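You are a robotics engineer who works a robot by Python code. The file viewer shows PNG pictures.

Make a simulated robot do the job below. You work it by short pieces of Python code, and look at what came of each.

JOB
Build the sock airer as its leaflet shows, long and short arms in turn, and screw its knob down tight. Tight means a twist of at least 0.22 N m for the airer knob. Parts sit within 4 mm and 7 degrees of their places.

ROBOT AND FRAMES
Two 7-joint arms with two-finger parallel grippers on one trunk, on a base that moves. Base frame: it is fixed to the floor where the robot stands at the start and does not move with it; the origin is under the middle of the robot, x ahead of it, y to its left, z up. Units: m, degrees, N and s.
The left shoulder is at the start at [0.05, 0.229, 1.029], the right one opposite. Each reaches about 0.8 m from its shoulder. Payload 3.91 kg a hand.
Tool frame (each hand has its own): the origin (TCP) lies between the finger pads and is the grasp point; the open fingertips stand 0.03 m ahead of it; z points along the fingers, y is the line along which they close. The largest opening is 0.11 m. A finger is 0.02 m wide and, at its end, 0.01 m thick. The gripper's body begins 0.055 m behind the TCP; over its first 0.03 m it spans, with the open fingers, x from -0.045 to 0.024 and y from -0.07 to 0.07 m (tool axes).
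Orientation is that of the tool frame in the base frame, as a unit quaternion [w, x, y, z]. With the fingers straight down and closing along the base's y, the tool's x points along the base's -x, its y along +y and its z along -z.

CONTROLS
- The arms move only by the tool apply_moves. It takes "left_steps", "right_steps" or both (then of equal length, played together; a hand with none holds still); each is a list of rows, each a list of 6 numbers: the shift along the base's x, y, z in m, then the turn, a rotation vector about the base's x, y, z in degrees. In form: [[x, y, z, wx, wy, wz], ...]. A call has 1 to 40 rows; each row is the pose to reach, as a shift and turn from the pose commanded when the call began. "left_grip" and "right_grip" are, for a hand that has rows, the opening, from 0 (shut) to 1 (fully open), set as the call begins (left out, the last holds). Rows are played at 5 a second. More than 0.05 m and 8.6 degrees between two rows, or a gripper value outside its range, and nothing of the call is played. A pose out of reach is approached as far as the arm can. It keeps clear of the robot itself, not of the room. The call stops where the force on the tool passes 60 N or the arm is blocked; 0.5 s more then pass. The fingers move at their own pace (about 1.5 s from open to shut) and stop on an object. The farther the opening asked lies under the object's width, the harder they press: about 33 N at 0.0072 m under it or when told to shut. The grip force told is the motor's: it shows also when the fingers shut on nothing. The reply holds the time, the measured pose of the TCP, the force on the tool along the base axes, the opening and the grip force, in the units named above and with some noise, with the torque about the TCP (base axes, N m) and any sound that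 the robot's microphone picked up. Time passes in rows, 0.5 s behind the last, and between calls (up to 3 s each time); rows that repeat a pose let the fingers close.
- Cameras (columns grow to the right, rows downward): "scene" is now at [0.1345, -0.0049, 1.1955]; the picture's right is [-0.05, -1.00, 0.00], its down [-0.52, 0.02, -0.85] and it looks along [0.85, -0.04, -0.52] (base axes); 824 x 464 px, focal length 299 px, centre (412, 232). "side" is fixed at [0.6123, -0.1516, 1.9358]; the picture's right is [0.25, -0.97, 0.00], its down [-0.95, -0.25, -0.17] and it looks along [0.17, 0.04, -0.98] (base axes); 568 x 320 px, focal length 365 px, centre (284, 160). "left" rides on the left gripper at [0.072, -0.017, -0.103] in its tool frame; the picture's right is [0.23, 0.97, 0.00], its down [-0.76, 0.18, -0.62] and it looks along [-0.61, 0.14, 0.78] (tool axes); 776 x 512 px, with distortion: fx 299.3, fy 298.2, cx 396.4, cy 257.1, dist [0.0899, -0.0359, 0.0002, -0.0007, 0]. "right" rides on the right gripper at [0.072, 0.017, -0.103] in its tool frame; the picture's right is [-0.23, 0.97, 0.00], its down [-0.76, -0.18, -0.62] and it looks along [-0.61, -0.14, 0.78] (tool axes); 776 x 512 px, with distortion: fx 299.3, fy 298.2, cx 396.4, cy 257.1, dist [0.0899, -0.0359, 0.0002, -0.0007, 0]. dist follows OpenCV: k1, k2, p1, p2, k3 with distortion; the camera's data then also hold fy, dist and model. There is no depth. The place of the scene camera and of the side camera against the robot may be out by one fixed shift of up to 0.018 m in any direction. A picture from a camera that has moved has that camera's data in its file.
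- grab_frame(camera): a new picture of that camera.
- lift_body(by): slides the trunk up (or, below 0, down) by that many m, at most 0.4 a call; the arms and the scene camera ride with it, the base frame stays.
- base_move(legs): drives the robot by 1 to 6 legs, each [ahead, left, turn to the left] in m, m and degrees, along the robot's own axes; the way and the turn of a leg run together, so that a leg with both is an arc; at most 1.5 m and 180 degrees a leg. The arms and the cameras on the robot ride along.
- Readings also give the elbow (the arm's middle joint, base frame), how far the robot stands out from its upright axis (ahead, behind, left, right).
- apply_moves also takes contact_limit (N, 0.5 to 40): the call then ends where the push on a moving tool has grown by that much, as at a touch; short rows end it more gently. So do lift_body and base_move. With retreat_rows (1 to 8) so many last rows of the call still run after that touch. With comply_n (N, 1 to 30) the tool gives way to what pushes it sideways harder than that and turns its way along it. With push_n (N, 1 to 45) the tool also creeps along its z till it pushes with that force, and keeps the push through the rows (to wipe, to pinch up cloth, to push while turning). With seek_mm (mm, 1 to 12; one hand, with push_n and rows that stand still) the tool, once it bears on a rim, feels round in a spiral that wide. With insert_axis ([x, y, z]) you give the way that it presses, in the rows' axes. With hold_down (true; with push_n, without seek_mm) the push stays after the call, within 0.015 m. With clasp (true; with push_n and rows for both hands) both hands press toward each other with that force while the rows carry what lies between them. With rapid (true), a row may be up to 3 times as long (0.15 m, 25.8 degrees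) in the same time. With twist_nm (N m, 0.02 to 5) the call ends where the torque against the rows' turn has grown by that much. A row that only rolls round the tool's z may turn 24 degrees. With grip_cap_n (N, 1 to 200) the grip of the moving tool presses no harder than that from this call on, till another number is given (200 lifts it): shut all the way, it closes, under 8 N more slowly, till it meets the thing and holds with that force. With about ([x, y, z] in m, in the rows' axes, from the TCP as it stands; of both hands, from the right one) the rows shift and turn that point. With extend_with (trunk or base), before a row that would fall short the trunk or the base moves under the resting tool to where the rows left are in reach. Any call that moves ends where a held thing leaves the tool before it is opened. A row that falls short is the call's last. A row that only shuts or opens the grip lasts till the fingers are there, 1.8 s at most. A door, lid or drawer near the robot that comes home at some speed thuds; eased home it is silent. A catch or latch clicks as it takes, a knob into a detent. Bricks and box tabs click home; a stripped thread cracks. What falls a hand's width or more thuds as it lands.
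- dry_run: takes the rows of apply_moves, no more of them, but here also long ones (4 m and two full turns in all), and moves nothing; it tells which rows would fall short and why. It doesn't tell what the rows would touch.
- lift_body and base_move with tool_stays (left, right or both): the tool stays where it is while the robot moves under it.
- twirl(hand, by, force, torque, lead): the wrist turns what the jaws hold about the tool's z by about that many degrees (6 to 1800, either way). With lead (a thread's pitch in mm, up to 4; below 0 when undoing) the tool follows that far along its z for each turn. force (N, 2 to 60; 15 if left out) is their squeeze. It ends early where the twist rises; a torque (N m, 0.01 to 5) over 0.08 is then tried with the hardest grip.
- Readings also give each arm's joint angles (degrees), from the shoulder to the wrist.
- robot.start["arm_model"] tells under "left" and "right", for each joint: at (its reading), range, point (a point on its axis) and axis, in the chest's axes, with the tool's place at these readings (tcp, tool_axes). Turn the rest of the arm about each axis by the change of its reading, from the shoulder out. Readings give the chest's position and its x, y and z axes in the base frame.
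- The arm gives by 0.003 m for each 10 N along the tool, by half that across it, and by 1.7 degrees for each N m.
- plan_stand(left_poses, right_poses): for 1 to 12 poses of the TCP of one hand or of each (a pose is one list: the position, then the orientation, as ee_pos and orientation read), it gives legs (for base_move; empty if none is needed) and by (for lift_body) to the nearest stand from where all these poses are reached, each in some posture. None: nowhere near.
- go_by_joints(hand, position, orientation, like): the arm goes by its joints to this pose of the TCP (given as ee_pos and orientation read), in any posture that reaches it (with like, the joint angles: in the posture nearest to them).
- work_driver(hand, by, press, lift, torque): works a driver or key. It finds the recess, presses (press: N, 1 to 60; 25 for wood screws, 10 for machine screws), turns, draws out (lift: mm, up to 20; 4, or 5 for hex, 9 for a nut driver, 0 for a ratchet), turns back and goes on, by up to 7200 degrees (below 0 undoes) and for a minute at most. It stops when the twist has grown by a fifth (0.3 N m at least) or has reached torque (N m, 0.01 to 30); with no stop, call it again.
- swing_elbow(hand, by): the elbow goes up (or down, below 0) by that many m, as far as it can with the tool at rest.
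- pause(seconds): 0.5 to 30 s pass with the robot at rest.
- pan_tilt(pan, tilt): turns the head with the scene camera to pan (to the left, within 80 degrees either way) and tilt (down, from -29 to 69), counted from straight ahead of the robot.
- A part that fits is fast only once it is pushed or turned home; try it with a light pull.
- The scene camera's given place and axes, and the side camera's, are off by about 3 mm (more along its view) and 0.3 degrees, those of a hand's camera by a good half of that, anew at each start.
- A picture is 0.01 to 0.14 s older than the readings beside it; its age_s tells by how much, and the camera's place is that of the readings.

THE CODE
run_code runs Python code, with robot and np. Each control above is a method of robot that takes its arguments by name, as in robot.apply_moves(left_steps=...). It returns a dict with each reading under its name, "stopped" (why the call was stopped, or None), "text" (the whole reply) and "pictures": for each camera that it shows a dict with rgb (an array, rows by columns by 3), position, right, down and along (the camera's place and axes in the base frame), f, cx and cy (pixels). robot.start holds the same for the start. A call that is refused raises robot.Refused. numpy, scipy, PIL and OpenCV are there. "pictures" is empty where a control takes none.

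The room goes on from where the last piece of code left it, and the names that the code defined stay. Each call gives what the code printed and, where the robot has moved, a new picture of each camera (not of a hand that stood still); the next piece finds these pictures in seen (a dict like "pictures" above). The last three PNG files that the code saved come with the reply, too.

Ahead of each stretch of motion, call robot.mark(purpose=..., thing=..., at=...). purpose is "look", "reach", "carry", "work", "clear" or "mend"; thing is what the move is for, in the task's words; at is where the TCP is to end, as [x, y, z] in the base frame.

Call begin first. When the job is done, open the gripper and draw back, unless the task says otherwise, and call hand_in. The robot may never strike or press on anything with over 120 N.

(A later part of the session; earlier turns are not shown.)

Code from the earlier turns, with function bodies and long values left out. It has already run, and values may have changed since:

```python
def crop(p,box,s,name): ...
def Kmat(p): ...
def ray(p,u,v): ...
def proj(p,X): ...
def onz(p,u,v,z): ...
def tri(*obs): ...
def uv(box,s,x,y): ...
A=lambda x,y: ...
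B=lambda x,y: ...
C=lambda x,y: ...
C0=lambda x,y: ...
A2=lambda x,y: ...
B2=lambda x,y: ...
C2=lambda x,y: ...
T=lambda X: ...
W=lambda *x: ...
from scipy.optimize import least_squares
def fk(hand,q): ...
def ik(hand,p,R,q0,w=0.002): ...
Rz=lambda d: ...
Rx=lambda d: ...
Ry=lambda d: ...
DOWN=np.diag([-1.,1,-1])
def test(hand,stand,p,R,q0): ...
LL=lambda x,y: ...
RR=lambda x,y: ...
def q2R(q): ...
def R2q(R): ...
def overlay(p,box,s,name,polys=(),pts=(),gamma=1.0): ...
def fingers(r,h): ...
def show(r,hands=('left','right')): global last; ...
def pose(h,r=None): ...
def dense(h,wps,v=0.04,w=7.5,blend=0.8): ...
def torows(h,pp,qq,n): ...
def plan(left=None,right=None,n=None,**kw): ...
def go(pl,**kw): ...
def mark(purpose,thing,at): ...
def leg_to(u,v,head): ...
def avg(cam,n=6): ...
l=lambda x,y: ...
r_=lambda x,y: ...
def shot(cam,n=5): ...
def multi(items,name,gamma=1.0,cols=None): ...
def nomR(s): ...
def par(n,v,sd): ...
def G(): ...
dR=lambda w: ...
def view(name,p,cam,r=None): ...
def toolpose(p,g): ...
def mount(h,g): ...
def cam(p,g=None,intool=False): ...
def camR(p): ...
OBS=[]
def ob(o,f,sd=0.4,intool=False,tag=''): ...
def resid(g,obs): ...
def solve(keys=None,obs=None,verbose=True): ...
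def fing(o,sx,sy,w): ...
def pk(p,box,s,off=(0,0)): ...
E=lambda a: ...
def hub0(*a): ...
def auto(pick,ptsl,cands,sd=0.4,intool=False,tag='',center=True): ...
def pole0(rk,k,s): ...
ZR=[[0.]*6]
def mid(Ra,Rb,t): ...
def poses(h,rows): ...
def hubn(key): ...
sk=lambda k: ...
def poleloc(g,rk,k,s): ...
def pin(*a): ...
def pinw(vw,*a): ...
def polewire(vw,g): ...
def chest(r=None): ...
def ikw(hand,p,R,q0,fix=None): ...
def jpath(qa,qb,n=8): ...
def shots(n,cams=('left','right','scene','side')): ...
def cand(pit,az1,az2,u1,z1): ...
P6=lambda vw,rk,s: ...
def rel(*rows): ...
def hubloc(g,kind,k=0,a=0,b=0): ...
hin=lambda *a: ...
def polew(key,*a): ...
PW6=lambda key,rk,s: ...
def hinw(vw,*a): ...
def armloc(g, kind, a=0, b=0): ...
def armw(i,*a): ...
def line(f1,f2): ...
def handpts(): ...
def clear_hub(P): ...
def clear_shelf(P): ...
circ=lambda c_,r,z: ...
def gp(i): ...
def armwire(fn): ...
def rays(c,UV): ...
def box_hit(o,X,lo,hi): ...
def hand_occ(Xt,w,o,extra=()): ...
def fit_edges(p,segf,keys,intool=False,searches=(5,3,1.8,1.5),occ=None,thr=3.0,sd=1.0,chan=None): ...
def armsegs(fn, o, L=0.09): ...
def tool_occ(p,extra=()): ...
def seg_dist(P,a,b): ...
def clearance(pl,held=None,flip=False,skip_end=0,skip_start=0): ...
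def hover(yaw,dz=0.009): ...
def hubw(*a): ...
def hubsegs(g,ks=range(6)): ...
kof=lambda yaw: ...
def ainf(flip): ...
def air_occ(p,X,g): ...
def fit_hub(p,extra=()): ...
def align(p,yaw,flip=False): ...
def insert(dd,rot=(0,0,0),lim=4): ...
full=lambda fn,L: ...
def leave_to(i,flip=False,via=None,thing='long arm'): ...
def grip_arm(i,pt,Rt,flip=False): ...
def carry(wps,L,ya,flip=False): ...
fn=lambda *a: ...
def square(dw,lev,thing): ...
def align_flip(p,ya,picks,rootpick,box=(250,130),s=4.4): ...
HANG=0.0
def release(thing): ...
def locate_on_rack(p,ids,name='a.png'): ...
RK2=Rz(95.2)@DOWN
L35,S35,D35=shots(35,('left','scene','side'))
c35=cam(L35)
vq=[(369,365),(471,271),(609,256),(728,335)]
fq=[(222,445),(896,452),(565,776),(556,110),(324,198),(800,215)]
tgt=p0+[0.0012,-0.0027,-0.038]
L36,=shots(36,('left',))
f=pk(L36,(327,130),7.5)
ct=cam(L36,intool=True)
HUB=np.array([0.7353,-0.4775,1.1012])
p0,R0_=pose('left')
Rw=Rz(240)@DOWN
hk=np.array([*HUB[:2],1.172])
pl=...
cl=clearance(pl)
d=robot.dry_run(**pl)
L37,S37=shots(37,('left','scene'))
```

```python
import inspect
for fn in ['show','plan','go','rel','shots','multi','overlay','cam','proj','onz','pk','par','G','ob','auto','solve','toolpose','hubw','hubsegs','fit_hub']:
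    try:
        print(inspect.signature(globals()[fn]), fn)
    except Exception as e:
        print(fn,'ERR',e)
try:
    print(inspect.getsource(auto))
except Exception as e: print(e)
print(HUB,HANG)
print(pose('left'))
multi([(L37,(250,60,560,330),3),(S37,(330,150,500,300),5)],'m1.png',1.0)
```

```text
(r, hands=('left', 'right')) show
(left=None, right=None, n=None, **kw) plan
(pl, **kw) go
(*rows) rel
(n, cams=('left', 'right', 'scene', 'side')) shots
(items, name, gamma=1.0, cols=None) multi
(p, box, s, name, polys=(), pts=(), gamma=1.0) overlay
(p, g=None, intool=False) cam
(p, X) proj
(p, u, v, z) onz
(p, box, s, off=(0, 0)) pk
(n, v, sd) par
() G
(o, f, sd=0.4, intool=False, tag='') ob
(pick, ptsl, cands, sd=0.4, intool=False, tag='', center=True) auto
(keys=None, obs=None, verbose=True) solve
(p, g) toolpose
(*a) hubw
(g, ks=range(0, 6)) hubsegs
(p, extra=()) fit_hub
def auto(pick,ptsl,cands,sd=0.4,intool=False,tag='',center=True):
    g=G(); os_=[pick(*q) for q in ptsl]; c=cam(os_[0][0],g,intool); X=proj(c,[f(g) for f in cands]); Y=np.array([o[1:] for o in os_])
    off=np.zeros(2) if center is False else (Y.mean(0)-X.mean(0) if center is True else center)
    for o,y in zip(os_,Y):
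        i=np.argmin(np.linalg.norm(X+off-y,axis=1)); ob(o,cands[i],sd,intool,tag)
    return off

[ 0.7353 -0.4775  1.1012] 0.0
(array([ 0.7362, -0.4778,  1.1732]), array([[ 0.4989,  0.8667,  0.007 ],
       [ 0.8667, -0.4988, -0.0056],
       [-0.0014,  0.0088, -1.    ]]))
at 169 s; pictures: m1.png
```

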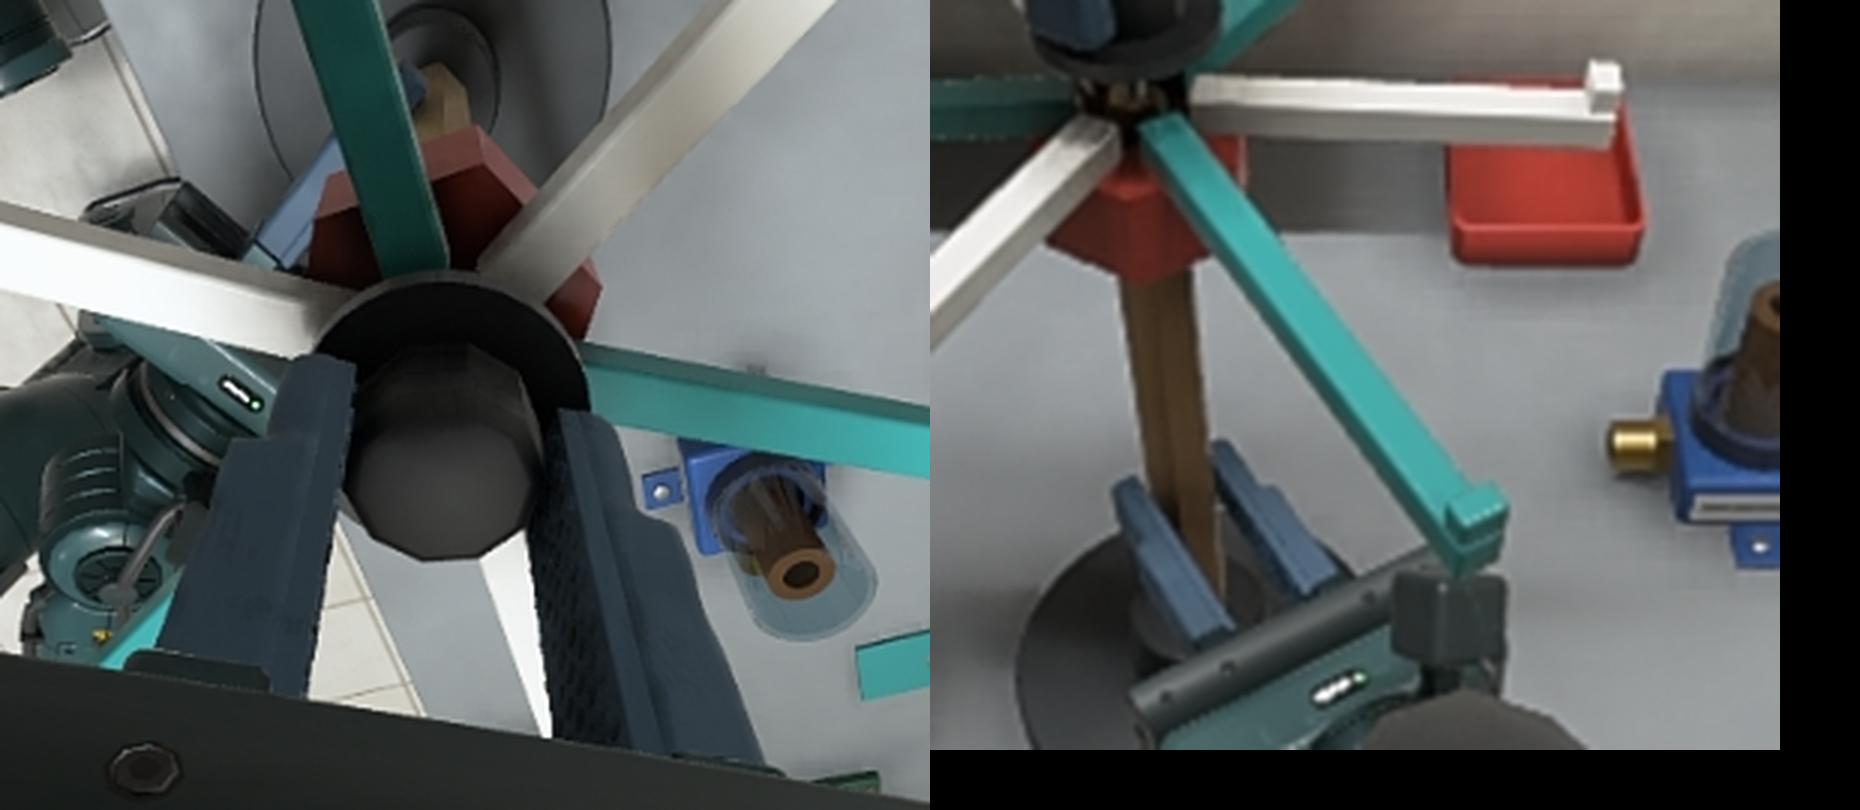

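```python
print({k:v for k,v in G().items()})
```

```text
{'m_left': array([-0.0017, -0.0004,  0.001 , -0.0778, -0.0572,  0.0219]), 'm_right': array([-0.0007, -0.0016, -0.0012,  0.0257,  0.0425, -0.0446]), 'm_scene': array([-0.0007,  0.0011, -0.0011, -0.2847,  0.0439, -0.2998]), 'm_side': array([ 0.0007, -0.0005, -0.0003, -0.0067,  0.1087, -0.0387]), 'shift': array([-0.0098,  0.0062, -0.0133]), 'v_S0': array([-0.0001, -0.0001, -0.0001, -0.0048,  0.0217, -0.0082]), 'v_D0': array([-0.    ,  0.    , -0.0001,  0.0052,  0.0189,  0.0013]), 'v_L0': array([ 0.0004,  0.    ,  0.0004, -0.007 , -0.0696,  0.0176]), 'v_R0': array([-0., -0.,  0., -0.,  0.,  0.]), 'v_S1': array([-0.,  0., -0.,  0.,  0., -0.]), 'v_L1': array([ 0.0001, -0.0004,  0.0005, -0.0572, -0.0079,  0.0306]), 'v_R1': array([-0.0003,  0.0007,  0.0002,  0.0249,  0.0353,  0.011 ]), 'v_S2': array([ 0.,  0., -0., -0., -0.,  0.]), 'v_L2': array([ 0.    , -0.0001, -0.0001,  0.013 ,  0.0337, -0.0189]), 'v_R2': array([-0.0003,  0.0003, -0.0007, -0.0045, -0.0289,  0.0128]), 'pad': array([0.0096, 0.0008, 0.03  ]), 'zt': np.float64(0.8180085080131885), 'hub': array([ 0.8201,  0.0489, 11.8052]), 'hubdim': array([0.0325, 0.0307, 0.0095, 0.0191, 0.0049]), 'pole': array([ 0.8385, -0.0692, -0.0098]), 'poledim': array([0.0126, 0.0092, 0.2373, 0.0363, 0.039 , 0.0549]), 'p_knob': array([ 0.8536, -0.4677,  0.8425]), 'p_a0tip': array([ 0.7839, -0.1445,  0.871 ]), 'p_a5tip': array([ 0.7443, -0.3398,  0.8718]), 'p_boxBR': array([ 0.7551, -0.0536,  0.8684]), 'p_rackFL': array([ 0.6486, -0.1275,  0.8202]), 'v_L3': array([-0.    ,  0.    ,  0.0005,  0.0664,  0.0735, -0.0001]), 'v_R3': array([-0.,  0., -0.,  0.,  0.,  0.]), 'v_L4': array([-0.    ,  0.    ,  0.0003,  0.0113,  0.0319,  0.0001]), 'v_R4': array([-0.,  0., -0., -0.,  0., -0.]), 'hubB':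 array([ 0.8207,  0.0471, 12.208 ]), 'hubC': array([ 0.8174,  0.0521, 15.5639]), 'v_L5': array([ 0.,  0., -0., -0., -0.,  0.]), 'v_S5': array([-0., -0.,  0., -0., -0., -0.]), 'v_D5': array([-0.    ,  0.0001,  0.    ,  0.0227,  0.0015,  0.004 ]), 'v_R5': array([ 0.    , -0.0001, -0.    ,  0.0058,  0.0004, -0.0006]), 'v_L6': array([ 0., -0.,  0., -0.,  0., -0.]), 'v_L7': array([ 0.0004, -0.0005, -0.0011, -0.069 , -0.0226, -0.0314]), 'v_R7': array([-0.0002, -0.0003, -0.0002,  0.0176, -0.011 , -0.005 ]), 'v_S7': array([ 0.    ,  0.0003,  0.0001, -0.0046,  0.0079,  0.0367]), 'v_D7': array([-0., -0., -0., -0., -0., -0.]), 'sock': array([ 0.7339, -0.4775,  0.8748,  0.8542,  0.0129]), 'pin': array([ 0.1304, -0.0001,  0.0205,  0.454 , -0.1224, -0.0178]), 'v_L8': array([ 0.0006,  0.0002, -0.0003,  0.0312, -0.033 , -0.0014]), 'v_R8': array([-0.0005, -0.0001,  0.0004, -0.0326,  0.0245,  0.0317]), 'v_S8': array([-0., -0., -0., -0.,  0., -0.]), 'v_D8': array([ 0.0001, -0.0002,  0.0001, -0.0411, -0.0206, -0.0031]), 'v_R9': array([ 0., -0.,  0., -0.,  0., -0.]), 'v_L10': array([-0.0001,  0.0002, -0.0001,  0.0122, -0.0162, -0.0049]), 'v_R10': array([ 0., -0., -0., -0.,  0., -0.]), 'v_S10': array([ 0.0001,  0.    ,  0.0001,  0.0047, -0.0119, -0.0081]), 'v_D10': array([ 0.,  0., -0., -0., -0.,  0.]), 'holeb': np.float64(0.004433661850747403), 'hin': array([-0.0004, -0.    ,  0.0049, -0.131 , -0.1053,  0.1229]), 'p10': array([ 0.7375, -0.4774,  1.0715, -0.1152,  0.7842,  1.0894]), 'v_L11': array([ 0.    ,  0.0001,  0.0001,  0.0022,  0.0093, -0.0063]), 'v_S11': array([-0.0001, -0.0001, -0.0002, -0.0121,  0.0127, -0.004 ]), 'v_L12': array([-0., -0., -0.,  0.,  0., -0.]), 'v_S12': array([-0., -0.,  0.,  0.,  0., -0.]), 'za': np.float64(0.8624631140783702), 'armdim': array([0.0057, 0.0106, 0.0001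, 0.0088, 0.0037, 0.0204]), 'arm0': array([ 0.6334, -0.1448,  0.016 ]), 'arm1': array([ 0.6335, -0.1839,  0.0054]), 'arm2': array([ 0.6335, -0.2229,  0.0593]), 'arm3': array([ 0.6335, -0.2618, -0.0788]), 'arm4': array([ 0.6337, -0.3004,  0.0032]), 'arm5': array([ 0.6336, -0.3394,  0.    ]), 'v_L13': array([0., 0., 0., 0., 0., 0.]), 'v_R13': array([0., 0., 0., 0., 0., 0.]), 'v_S13': array([0., 0., 0., 0., 0., 0.]), 'v_L14': array([ 0.0005,  0.0013, -0.0004,  0.0402,  0.0054,  0.0427]), 'v_L15': array([0., 0., 0., 0., 0., 0.]), 'v_S15': array([0., 0., 0., 0., 0., 0.]), 'hw': array([ 0.7344, -0.4776,  1.1007, -0.0336,  0.3259,  0.1971]), 'ain': array([-0.0192, -0.    ,  0.0219, -0.0019,  0.01  ,  0.0026]), 'v_L16': array([0., 0., 0., 0., 0., 0.]), 'v_S16': array([ 0.0003, -0.0002, -0.0005, -0.0012,  0.0001, -0.0021]), 'v_L17': array([0., 0., 0., 0., 0., 0.]), 'v_S17': array([0., 0., 0., 0., 0., 0.]), 'v_L18': array([ 0.0003,  0.0014, -0.0011,  0.122 ,  0.0274,  0.0484]), 'v_S18': array([0., 0., 0., 0., 0., 0.]), 'v_L19': array([0., 0., 0., 0., 0., 0.]), 'v_S19': array([0., 0., 0., 0., 0., 0.]), 'v_L20': array([0., 0., 0., 0., 0., 0.]), 'v_S20': array([0., 0., 0., 0., 0., 0.]), 'v_L21': array([-0.0011, -0.0003, -0.0005,  0.1074, -0.0023,  0.0419]), 'v_S21': array([0., 0., 0., 0., 0., 0.]), 'v_L22': array([-0.0002,  0.0003, -0.0011,  0.0221, -0.0093, -0.0079]), 'v_L23': array([0., 0., 0., 0., 0., 0.]), 'v_S23': array([0., 0., 0., 0., 0., 0.]), 'v_L24': array([0., 0., 0., 0., 0., 0.]), 'v_S24': array([0., 0., 0., 0., 0., 0.]), 'v_L25': array([ 0.0004,  0.0012, -0.0013, -0.0103, -0.0181,  0.0281]), 'v_S25': array([0., 0., 0., 0., 0., 0.]), 'v_L26': array([0., 0., 0., 0., 0., 0.]), 'v_L27': array([0., 0., 0., 0., 0., 0.]), 'v_L28': array([ 0.0002,  0.0012, -0.    , -0.0037,  0.0324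,  0.0405]), 'v_L29': array([0., 0., 0., 0., 0., 0.]), 'v_L30': array([0., 0., 0., 0., 0., 0.]), 'v_L31': array([ 0.    ,  0.0003, -0.0003, -0.0198,  0.0096,  0.0713]), 'v_S31': array([0., 0., 0., 0., 0., 0.]), 'v_L32': array([0., 0., 0., 0., 0., 0.]), 'v_L33': array([0., 0., 0., 0., 0., 0.]), 'v_S33': array([0., 0., 0., 0., 0., 0.]), 'v_L34': array([0., 0., 0., 0., 0., 0.]), 'v_S34': array([0., 0., 0., 0., 0., 0.]), 'v_L35': array([0., 0., 0., 0., 0., 0.]), 'v_S35': array([0., 0., 0., 0., 0., 0.]), 'v_D35': array([0., 0., 0., 0., 0., 0.]), 'v_L36': array([0., 0., 0., 0., 0., 0.]), 'v_L37': array([0., 0., 0., 0., 0., 0.]), 'v_S37': array([0., 0., 0., 0., 0., 0.])}
at 169 s; pictures: none, as the robot has not moved
```

```python
n0=len(OBS)
par('hw',[*HUB,0,0.3,HANG],[.003,.003,.001,.25,.25,1.5])
f=pk(L37,(310,95),6)
import inspect
```

```text
at 169 s; pictures: none, as the robot has not moved
```

```python
for q in [(606,115),(269,231),(846,364)]: auto(f,[q],[hubw('top',k) for k in range(6)],0.35,center=False)
for q in [(593,38),(296,142)]: auto(f,[q],[hubw('bot',k) for k in range(6)],0.35,center=False)
solve(['hw'],OBS[n0:])
g=G(); tp,tR=toolpose(L37,g)
print('tool',tp,tR)
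kb=tp+tR@np.array([-0.001,0,0.039]); print('knob bottom',kb)
st=g['hw'][:3]+dR(g['hw'][3:])@np.array([0,0,0.0245]); print('stud tip',st,'diff',st-kb)
circ=lambda c,R,r,n=48:[c+R@np.array([r*np.cos(a),r*np.sin(a),0]) for a in np.linspace(0,2*np.pi,n+1)]
polys=[list(s) for s in hubsegs(g,[])]+[circ(tp+tR@np.array([-0.001,0,z]),tR,0.025) for z in (0.035,0.039)]
overlay(cam(L37),(310,95,490,265),6,'o1.png',polys,gamma=0.6)
```

```text
rms 0.36 []
hw [ 0.736  -0.478   1.1006 -0.1608  0.2664  0.4699] +- [0.0001 0.0002 0.0006 0.213  0.2102 0.2303]
tool [ 0.7358 -0.4773  1.1737] [[ 0.4985  0.8669  0.0065]
 [ 0.8669 -0.4985 -0.0058]
 [-0.0018  0.0086 -1.    ]]
knob bottom [ 0.7355 -0.4784  1.1347]
stud tip [ 0.7361 -0.478   1.1251] diff [ 0.0006  0.0005 -0.0096]
at 169 s; pictures: o1.png
```

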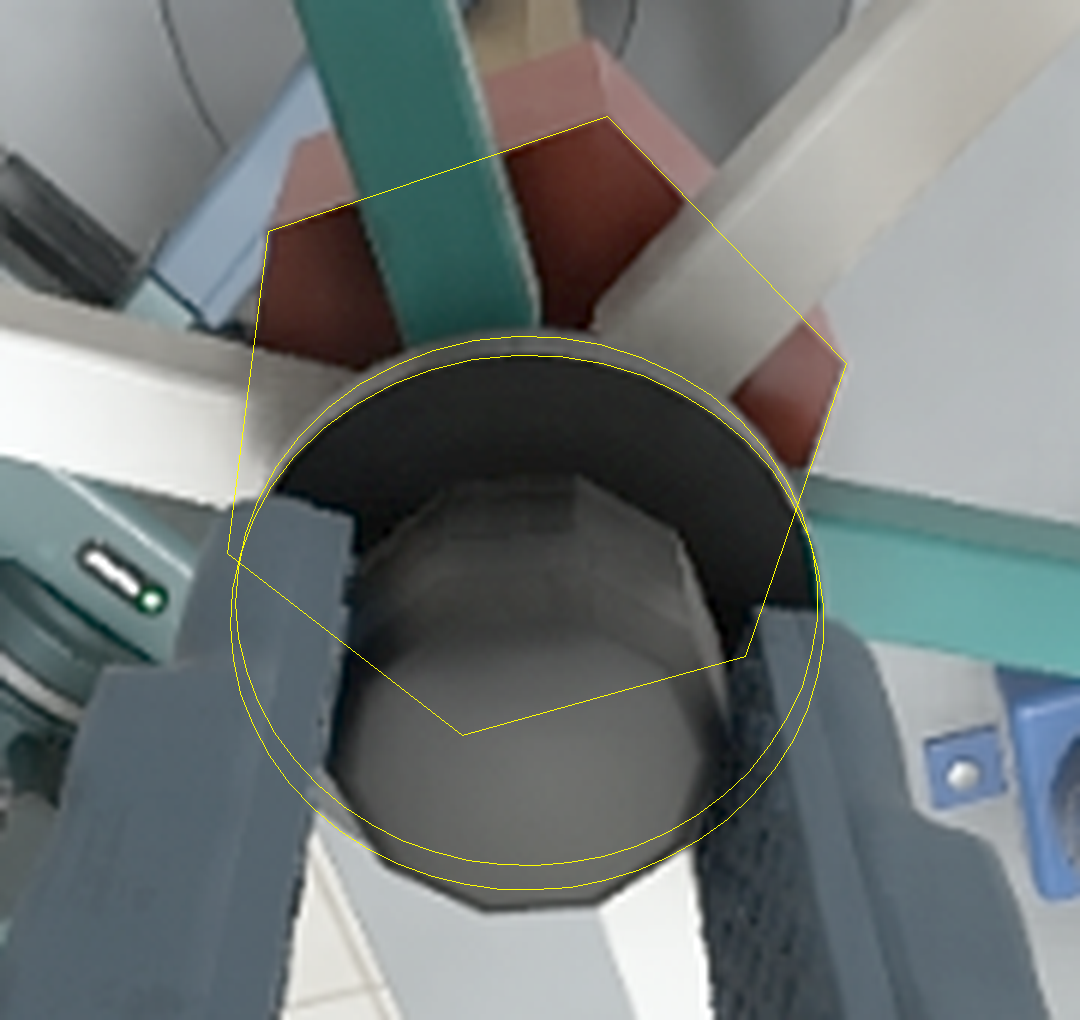

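```python
mark('carry','airer knob',[0.7362,-0.4773,1.162])
rows=rel(*[[0.0005,0.0004,-d] for d in (0.003,0.005,0.0065,0.008,0.009,0.010,0.011,0.012,0.013,0.014,0.015)])
r=go({'left_steps':rows},contact_limit=3.5)
print(r['text'])
L38,S38=shots(38,('left','scene'))
multi([(L38,(310,95,490,265),5),(S38,(300,110,420,230),7)],'m1.png',0.6)
```

```text
t 171.3 stopped: None
  left T [ 0.7353 -0.4763  1.1585] x [ 0.5    0.866 -0.001] z [ 0.003 -0.003 -1.   ] F [-0.8 -0.6 -0.1] M [-0.02 -0.01 -0.01] w 0.031 33.1 q [109.3, 24.8, -93.2, 95.6, -72.2, 93.0, 131.1]
  right T [ 0.7182 -0.4876  0.9407] x [-0.004  0.001  1.   ] z [0.86  0.51  0.003] F [ 0.9  1.2 -0.6] M [-0.01 -0.02  0.02] w 0.0242 32.8 q [2.6, 12.9, -51.4, 105.2, -64.3, -22.9, -106.9]
   left joints allow a turn about the tool's z of : [300.0, -40.0]
time: 171.3
left_ee_pos: [0.8115, -0.3301, 1.1585]
left_orientation: [0.002, 0.815, 0.579, 0.001]
left_force: [-0.7, -0.7, -0.1]
left_ft_torque: [-0.02, -0.01, -0.01]
left_width: 0.031
left_gripper_force: 33.1
left_joint angles: [109.3, 24.8, -93.2, 95.6, -72.2, 93.0, 131.1]
left_elbow: [0.6477, -0.0823, 1.3227]
right_ee_pos: [0.7968, -0.3444, 0.9407]
right_orientation: [-0.25, 0.66, 0.251, 0.663]
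right_force: [0.7, 1.4, -0.6]
right_ft_torque: [-0.01, -0.02, 0.02]
right_width: 0.0242
right_gripper_force: 32.8
right_joint angles: [2.6, 12.9, -51.4, 105.2, -64.3, -22.9, -106.9]
right_elbow: [0.5171, -0.737, 0.9249]
left joints allow a turn about the tool's z of: [300.0, -40.0]
trunk travel left (down, up): [-0.45, 0.053]
robot x, y, heading: [0.3926, -0.4739, 10.7]
stands out: [0.501, 0.295, 0.399, 0.347]
chest position: [0.3902, -0.4741, 1.2305]
chest axes: [[0.9834, 0.1815, 0.0], [-0.1815, 0.9834, 0.0], [0.0, 0.0, 1.0]]
head pan, tilt: [0.1, 47.9]
left cam in tool [ 0.0723 -0.0161 -0.1005] [[0.2299, 0.9732, 0.0004], [-0.7609, 0.1801, -0.6234], [-0.6068, 0.143, 0.7819]]
at 171 s; pictures: scene, right, left, side, m1.png
```

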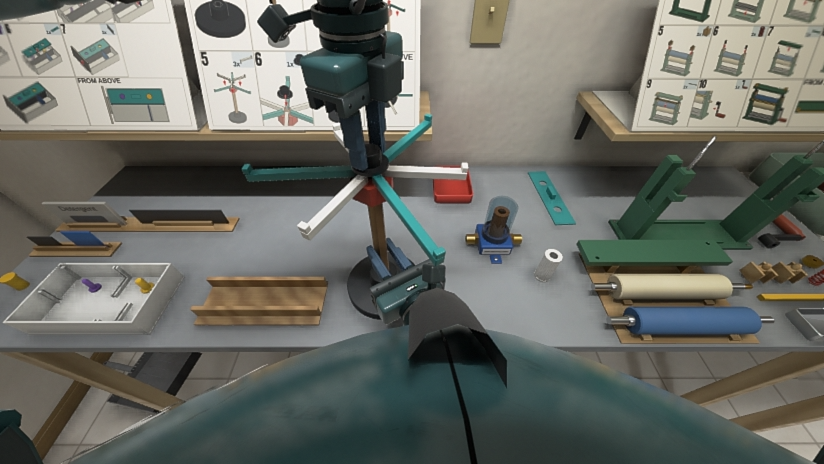

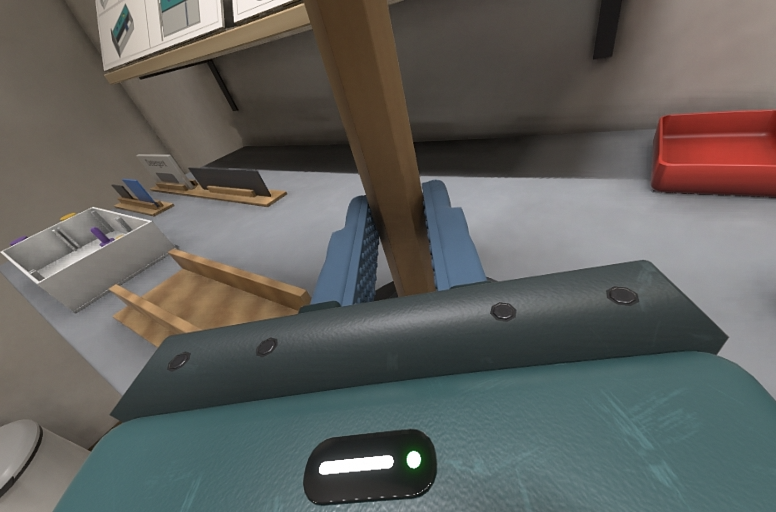

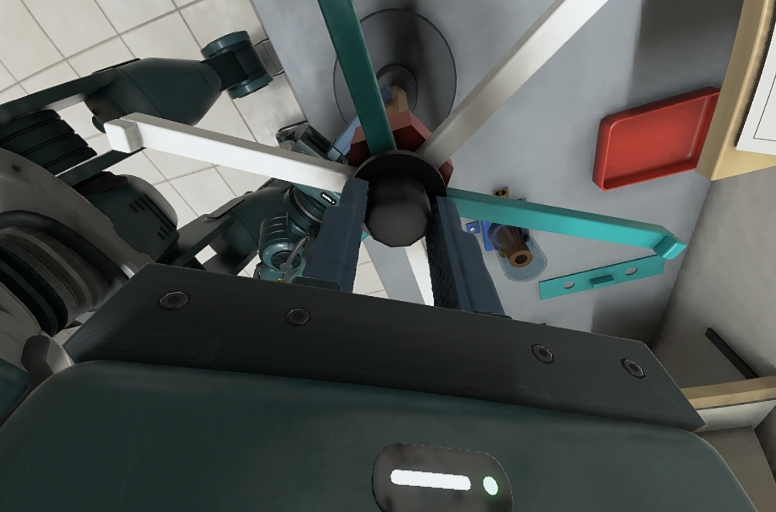

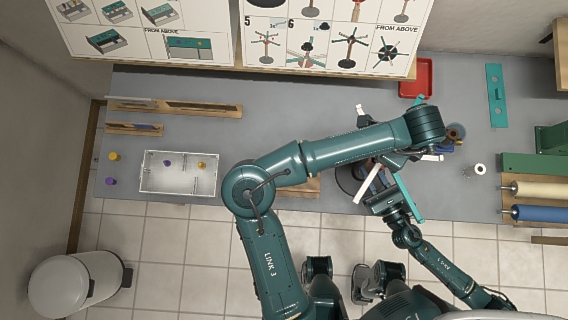

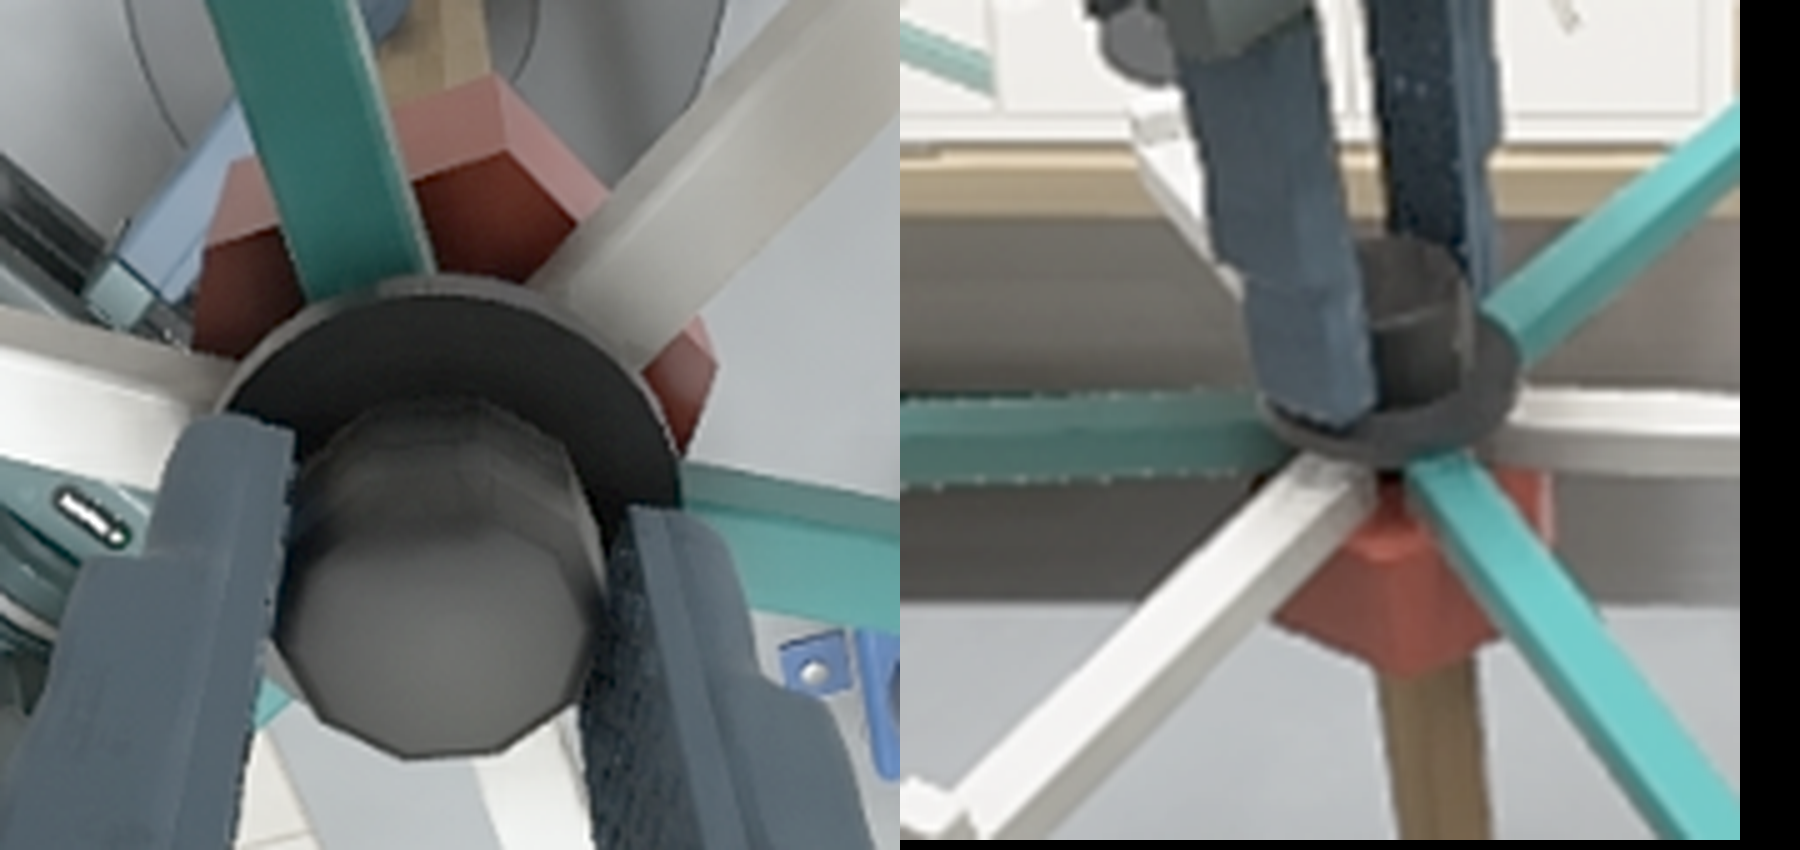

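```python
mark('carry','airer knob',[0.7355,-0.4768,1.155])
rows=rel(*[[-0.0002,-0.0002,-d] for d in (0.0007,0.0014,0.002,0.0026,0.0032,0.0038,0.0044,0.005,0.0056,0.0062,0.0068,0.0074,0.008)])
r=go({'left_steps':rows},contact_limit=3.0)
L39,S39=shots(39,('left','scene'))
multi([(L39,(310,95,490,265),5),(S39,(310,110,430,230),7)],'m1.png',0.6)
```

```text
t 172.6 stopped: stopped in row 4 (left hand): the force on the tool changed by as much as was asked; the commanded pose now lies on the row's line, as far along as the tool got
  left T [ 0.7352 -0.4764  1.1585] x [ 0.5    0.866 -0.   ] z [ 0.006 -0.004 -1.   ] F [ 0.3 -0.2  0.2] M [0.01 0.01 0.02] w 0.031 33.4 q [109.3, 24.8, -93.2, 95.6, -72.2, 93.0, 131.2]
  right T [ 0.7182 -0.4876  0.9407] x [-0.003  0.001  1.   ] z [0.86  0.511 0.002] F [ 0.2  0.1 -0.5] M [ 0.08 -0.07 -0.05] w 0.0242 32.9 q [2.6, 12.9, -51.4, 105.2, -64.4, -22.9, -106.9]
   left joints allow a turn about the tool's z of : [300.0, -40.0]
   stopped in row 4 (left hand) : the force on the tool changed by as much as was asked; the commanded pose now lies on the row's line, as far along as the tool got
left cam in tool [ 0.0722 -0.0159 -0.1006] [[0.2298, 0.9732, 0.0029], [-0.7609, 0.1816, -0.6229], [-0.6068, 0.141, 0.7823]]
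at 173 s; pictures: scene, right, side, m1.png
```

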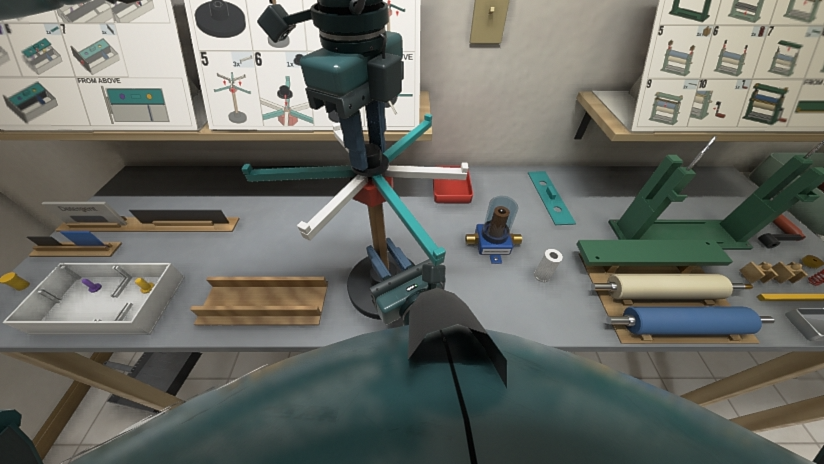

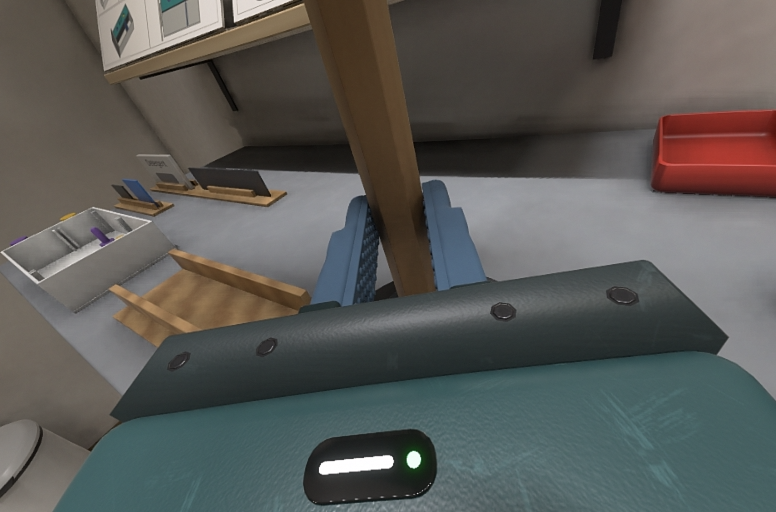

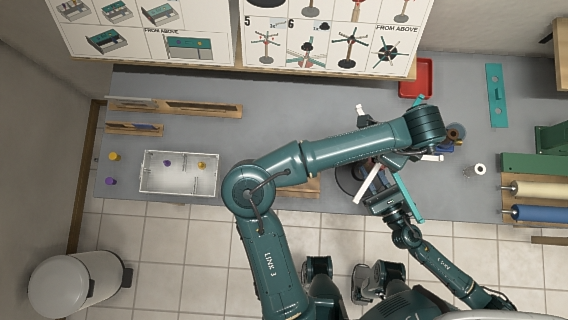

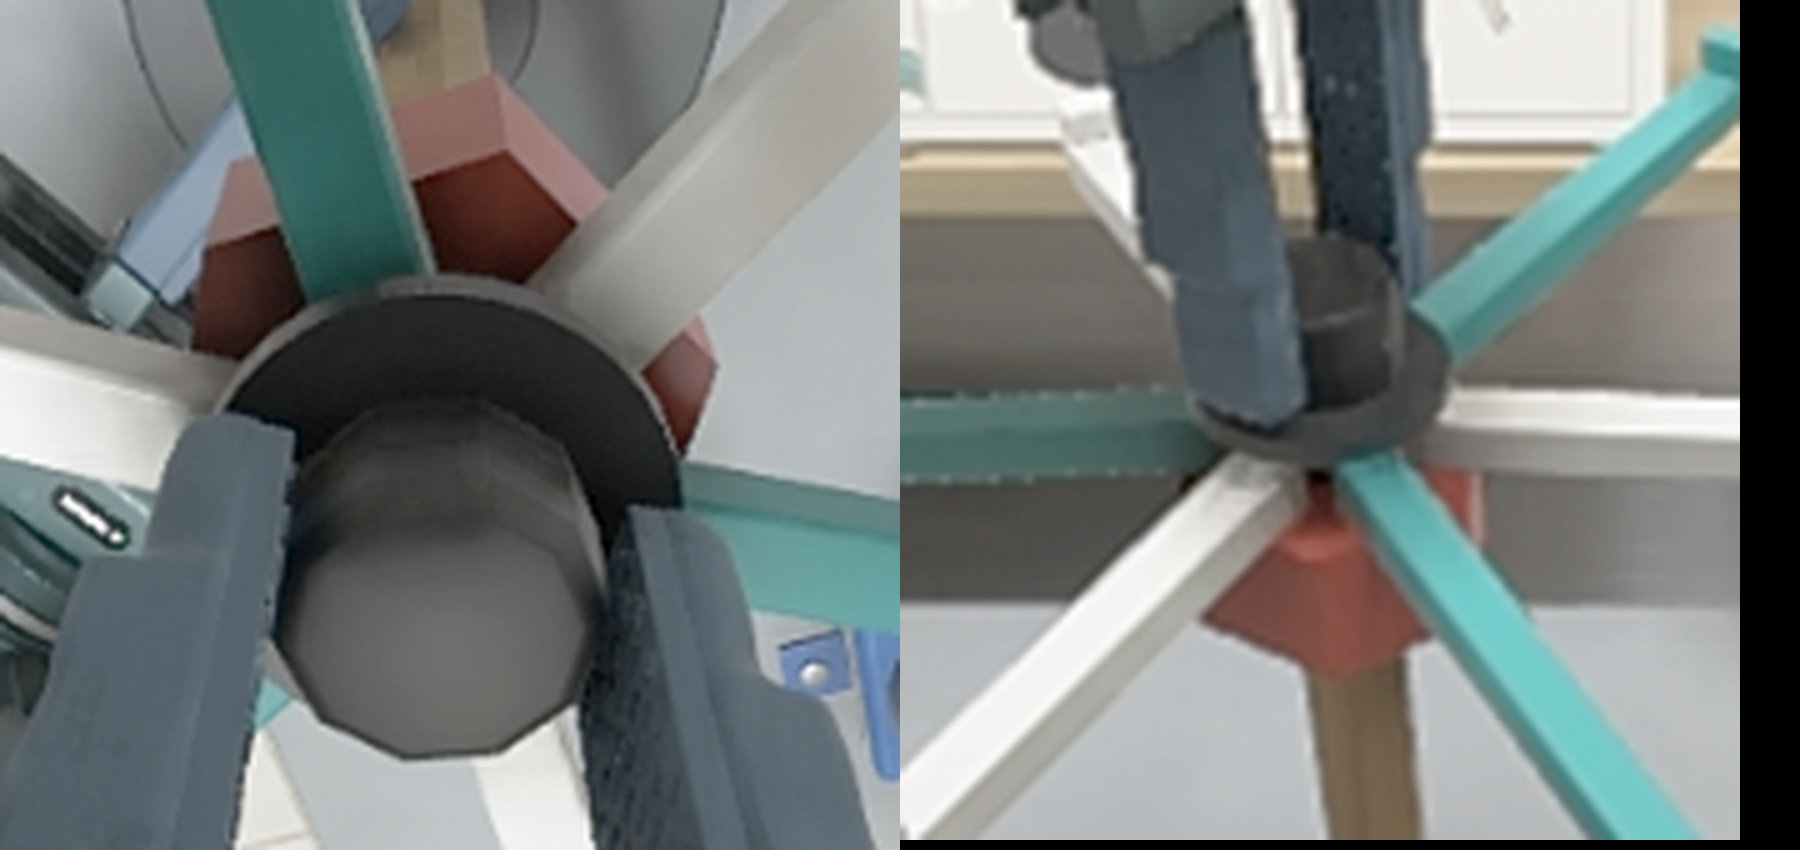

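```python
p,R=pose('left')
rows=rel(*[[0,0,0,0,0,-a] for a in np.linspace(0,264,13)[1:]])
print(rows[:2])
try:
    print(robot.dry_run(left_steps=rows)['text'][:600])
except robot.Refused as e: print('ref',e)
ab=[float(x) for x in W(R[:,0]*-0.0007)]
try:
    print(robot.dry_run(left_steps=rows,about=ab)['text'][:600])
except Exception as e: print('ref',e)
```

```text
[[0.0, 0.0, 0.0, 0.0, 0.0, -22.0], [0.0, 0.0, 0.0, 0.0, 0.0, -44.0]]
every row is in reach
every row is in reach
at 173 s; pictures: scene, side
```

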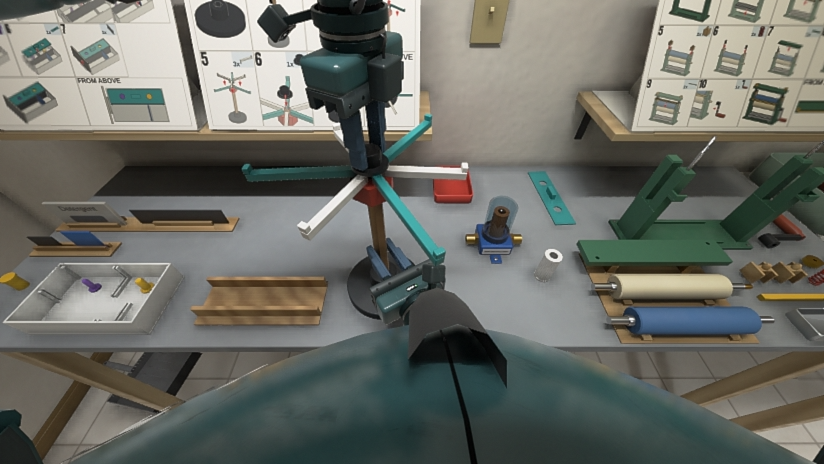

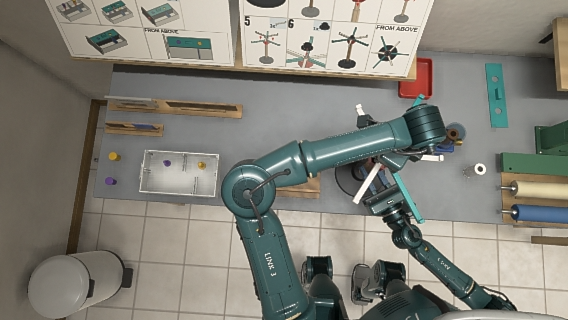

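```python
mark('work','airer knob',[0.7352,-0.4764,1.158])
rows=rel(*[[0,0,0,0,0,-a] for a in np.linspace(0,270,16)[1:]])
try:
    r=go({'left_steps':rows},push_n=3,twist_nm=0.15,about=ab)
except robot.Refused as e:
    print('refused:',e)
    r=go({'left_steps':rows},push_n=3,twist_nm=0.15)
L40,S40=shots(40,('left','scene'))
multi([(L40,(310,95,490,265),5),(S40,(310,110,430,230),7)],'m1.png',0.6)
```

```text
t 176.1 stopped: None
  left T [ 0.7343 -0.4778  1.1575] x [-0.864  0.504  0.   ] z [ 0.001  0.002 -1.   ] F [-0.4 -0.3  0.8] M [-0.21  0.01  0.05] w 0.031 32.4 q [95.0, 23.2, -75.0, 95.6, -83.6, 106.4, -135.9]
  right T [ 0.7181 -0.4878  0.9407] x [-0.005 -0.002  1.   ] z [0.86  0.511 0.006] F [-0.5  1.5 -0.7] M [ 0.06  0.03 -0.08] w 0.0242 33.1 q [2.5, 12.8, -51.2, 105.2, -64.7, -22.8, -106.6]
   left joints allow a turn about the tool's z of : [30.0, -310.0]
left cam in tool [ 0.0723 -0.0173 -0.1033] [[0.2279, 0.9737, -0.0002], [-0.7617, 0.1782, -0.6229], [-0.6065, 0.1422, 0.7823]]
at 176 s; pictures: scene, right, left, side, m1.png
```

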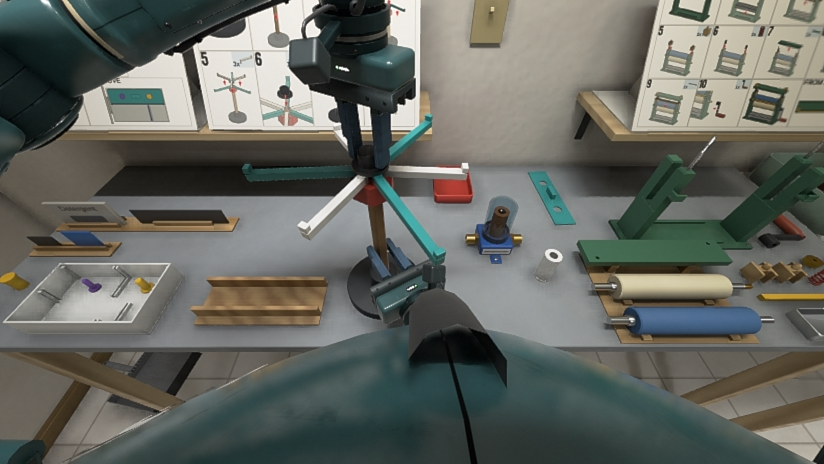

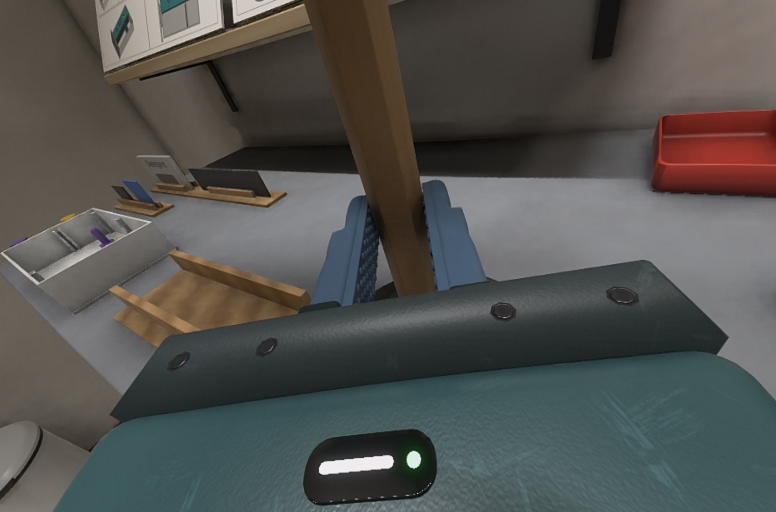

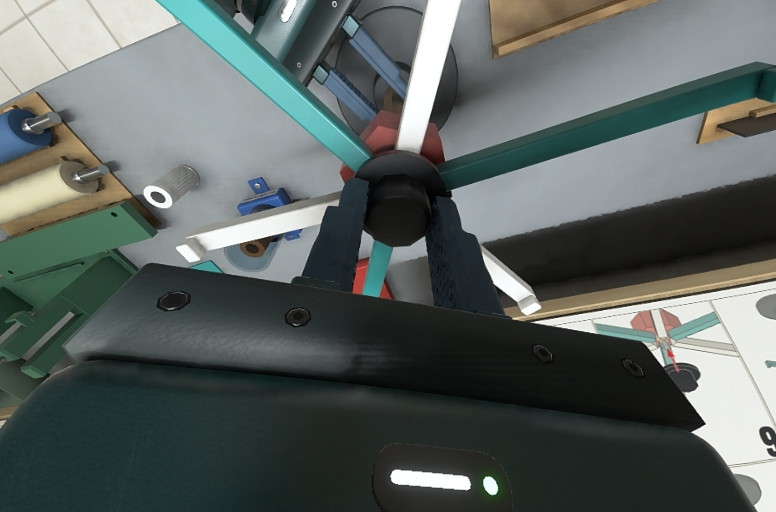

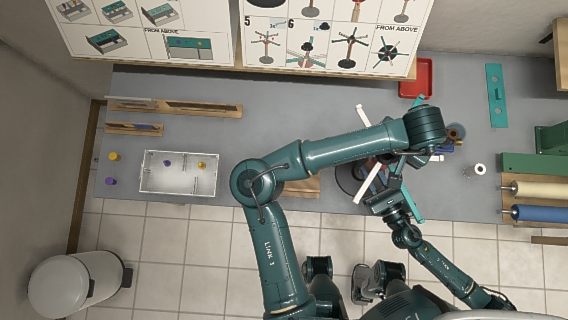

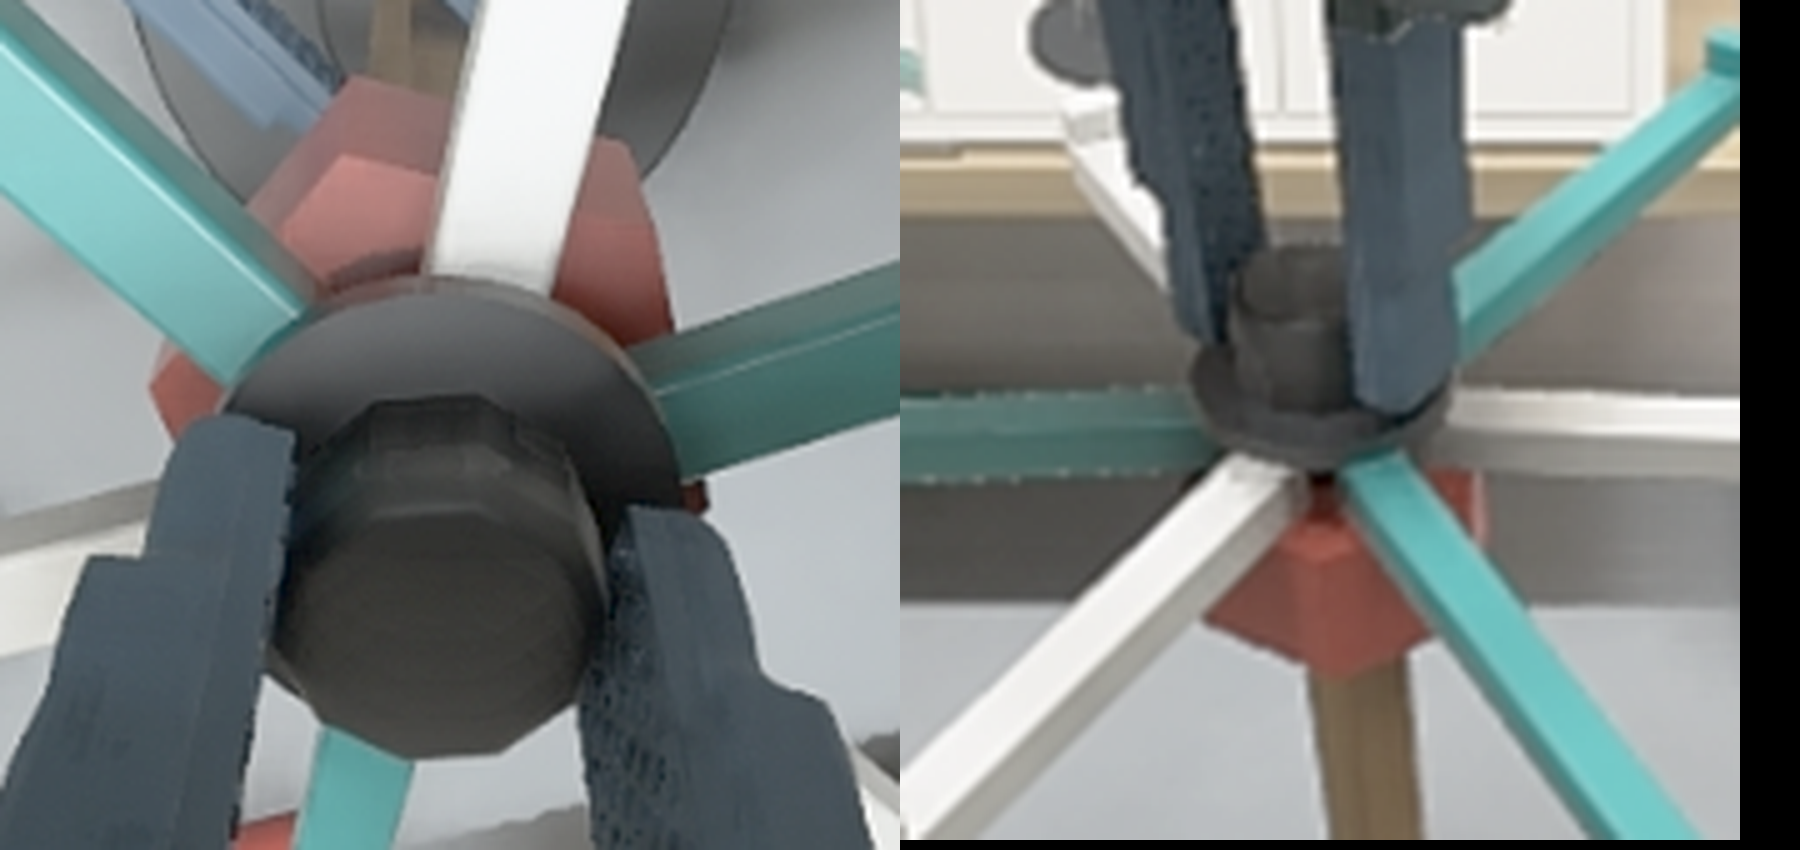

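```python
mark('work','airer knob',[0.7345,-0.4776,1.155])
r=robot.twirl(hand='left',by=900,lead=1.0,torque=0.3)
show(r)
L41,S41=shots(41,('left','scene'))
multi([(L41,(310,95,490,265),5),(S41,(310,110,430,230),7)],'m1.png',0.6)
```

```text
t 213.2 stopped: None
  left T [ 0.7352 -0.4767  1.1548] x [-0.864  0.504 -0.006] z [ 0.    -0.011 -1.   ] F [ 0.9  0.2 -0.4] M [-0.01  0.   -0.01] w 0.0485 0.0 q [90.9, 22.7, -70.3, 96.2, -86.8, 109.1, -135.8]
  right T [ 0.718  -0.4877  0.9407] x [-0.003 -0.     1.   ] z [0.859 0.512 0.003] F [-1.2  0.3 -0.2] M [0.04 0.02 0.01] w 0.0242 32.6 q [2.6, 12.9, -51.4, 105.3, -64.3, -22.9, -107.0]
   left_mean force : [0.71, -0.09, 0.09]
   right_mean force : [-0.69, 0.0, -0.76]
   fingers rolled : 900.0
   strokes : 6
left cam in tool [ 0.0727 -0.0184 -0.1023] [[0.2252, 0.9743, 0.0026], [-0.7589, 0.1771, -0.6266], [-0.611, 0.1391, 0.7793]]
at 213 s; pictures: scene, right, left, side, m1.png
```

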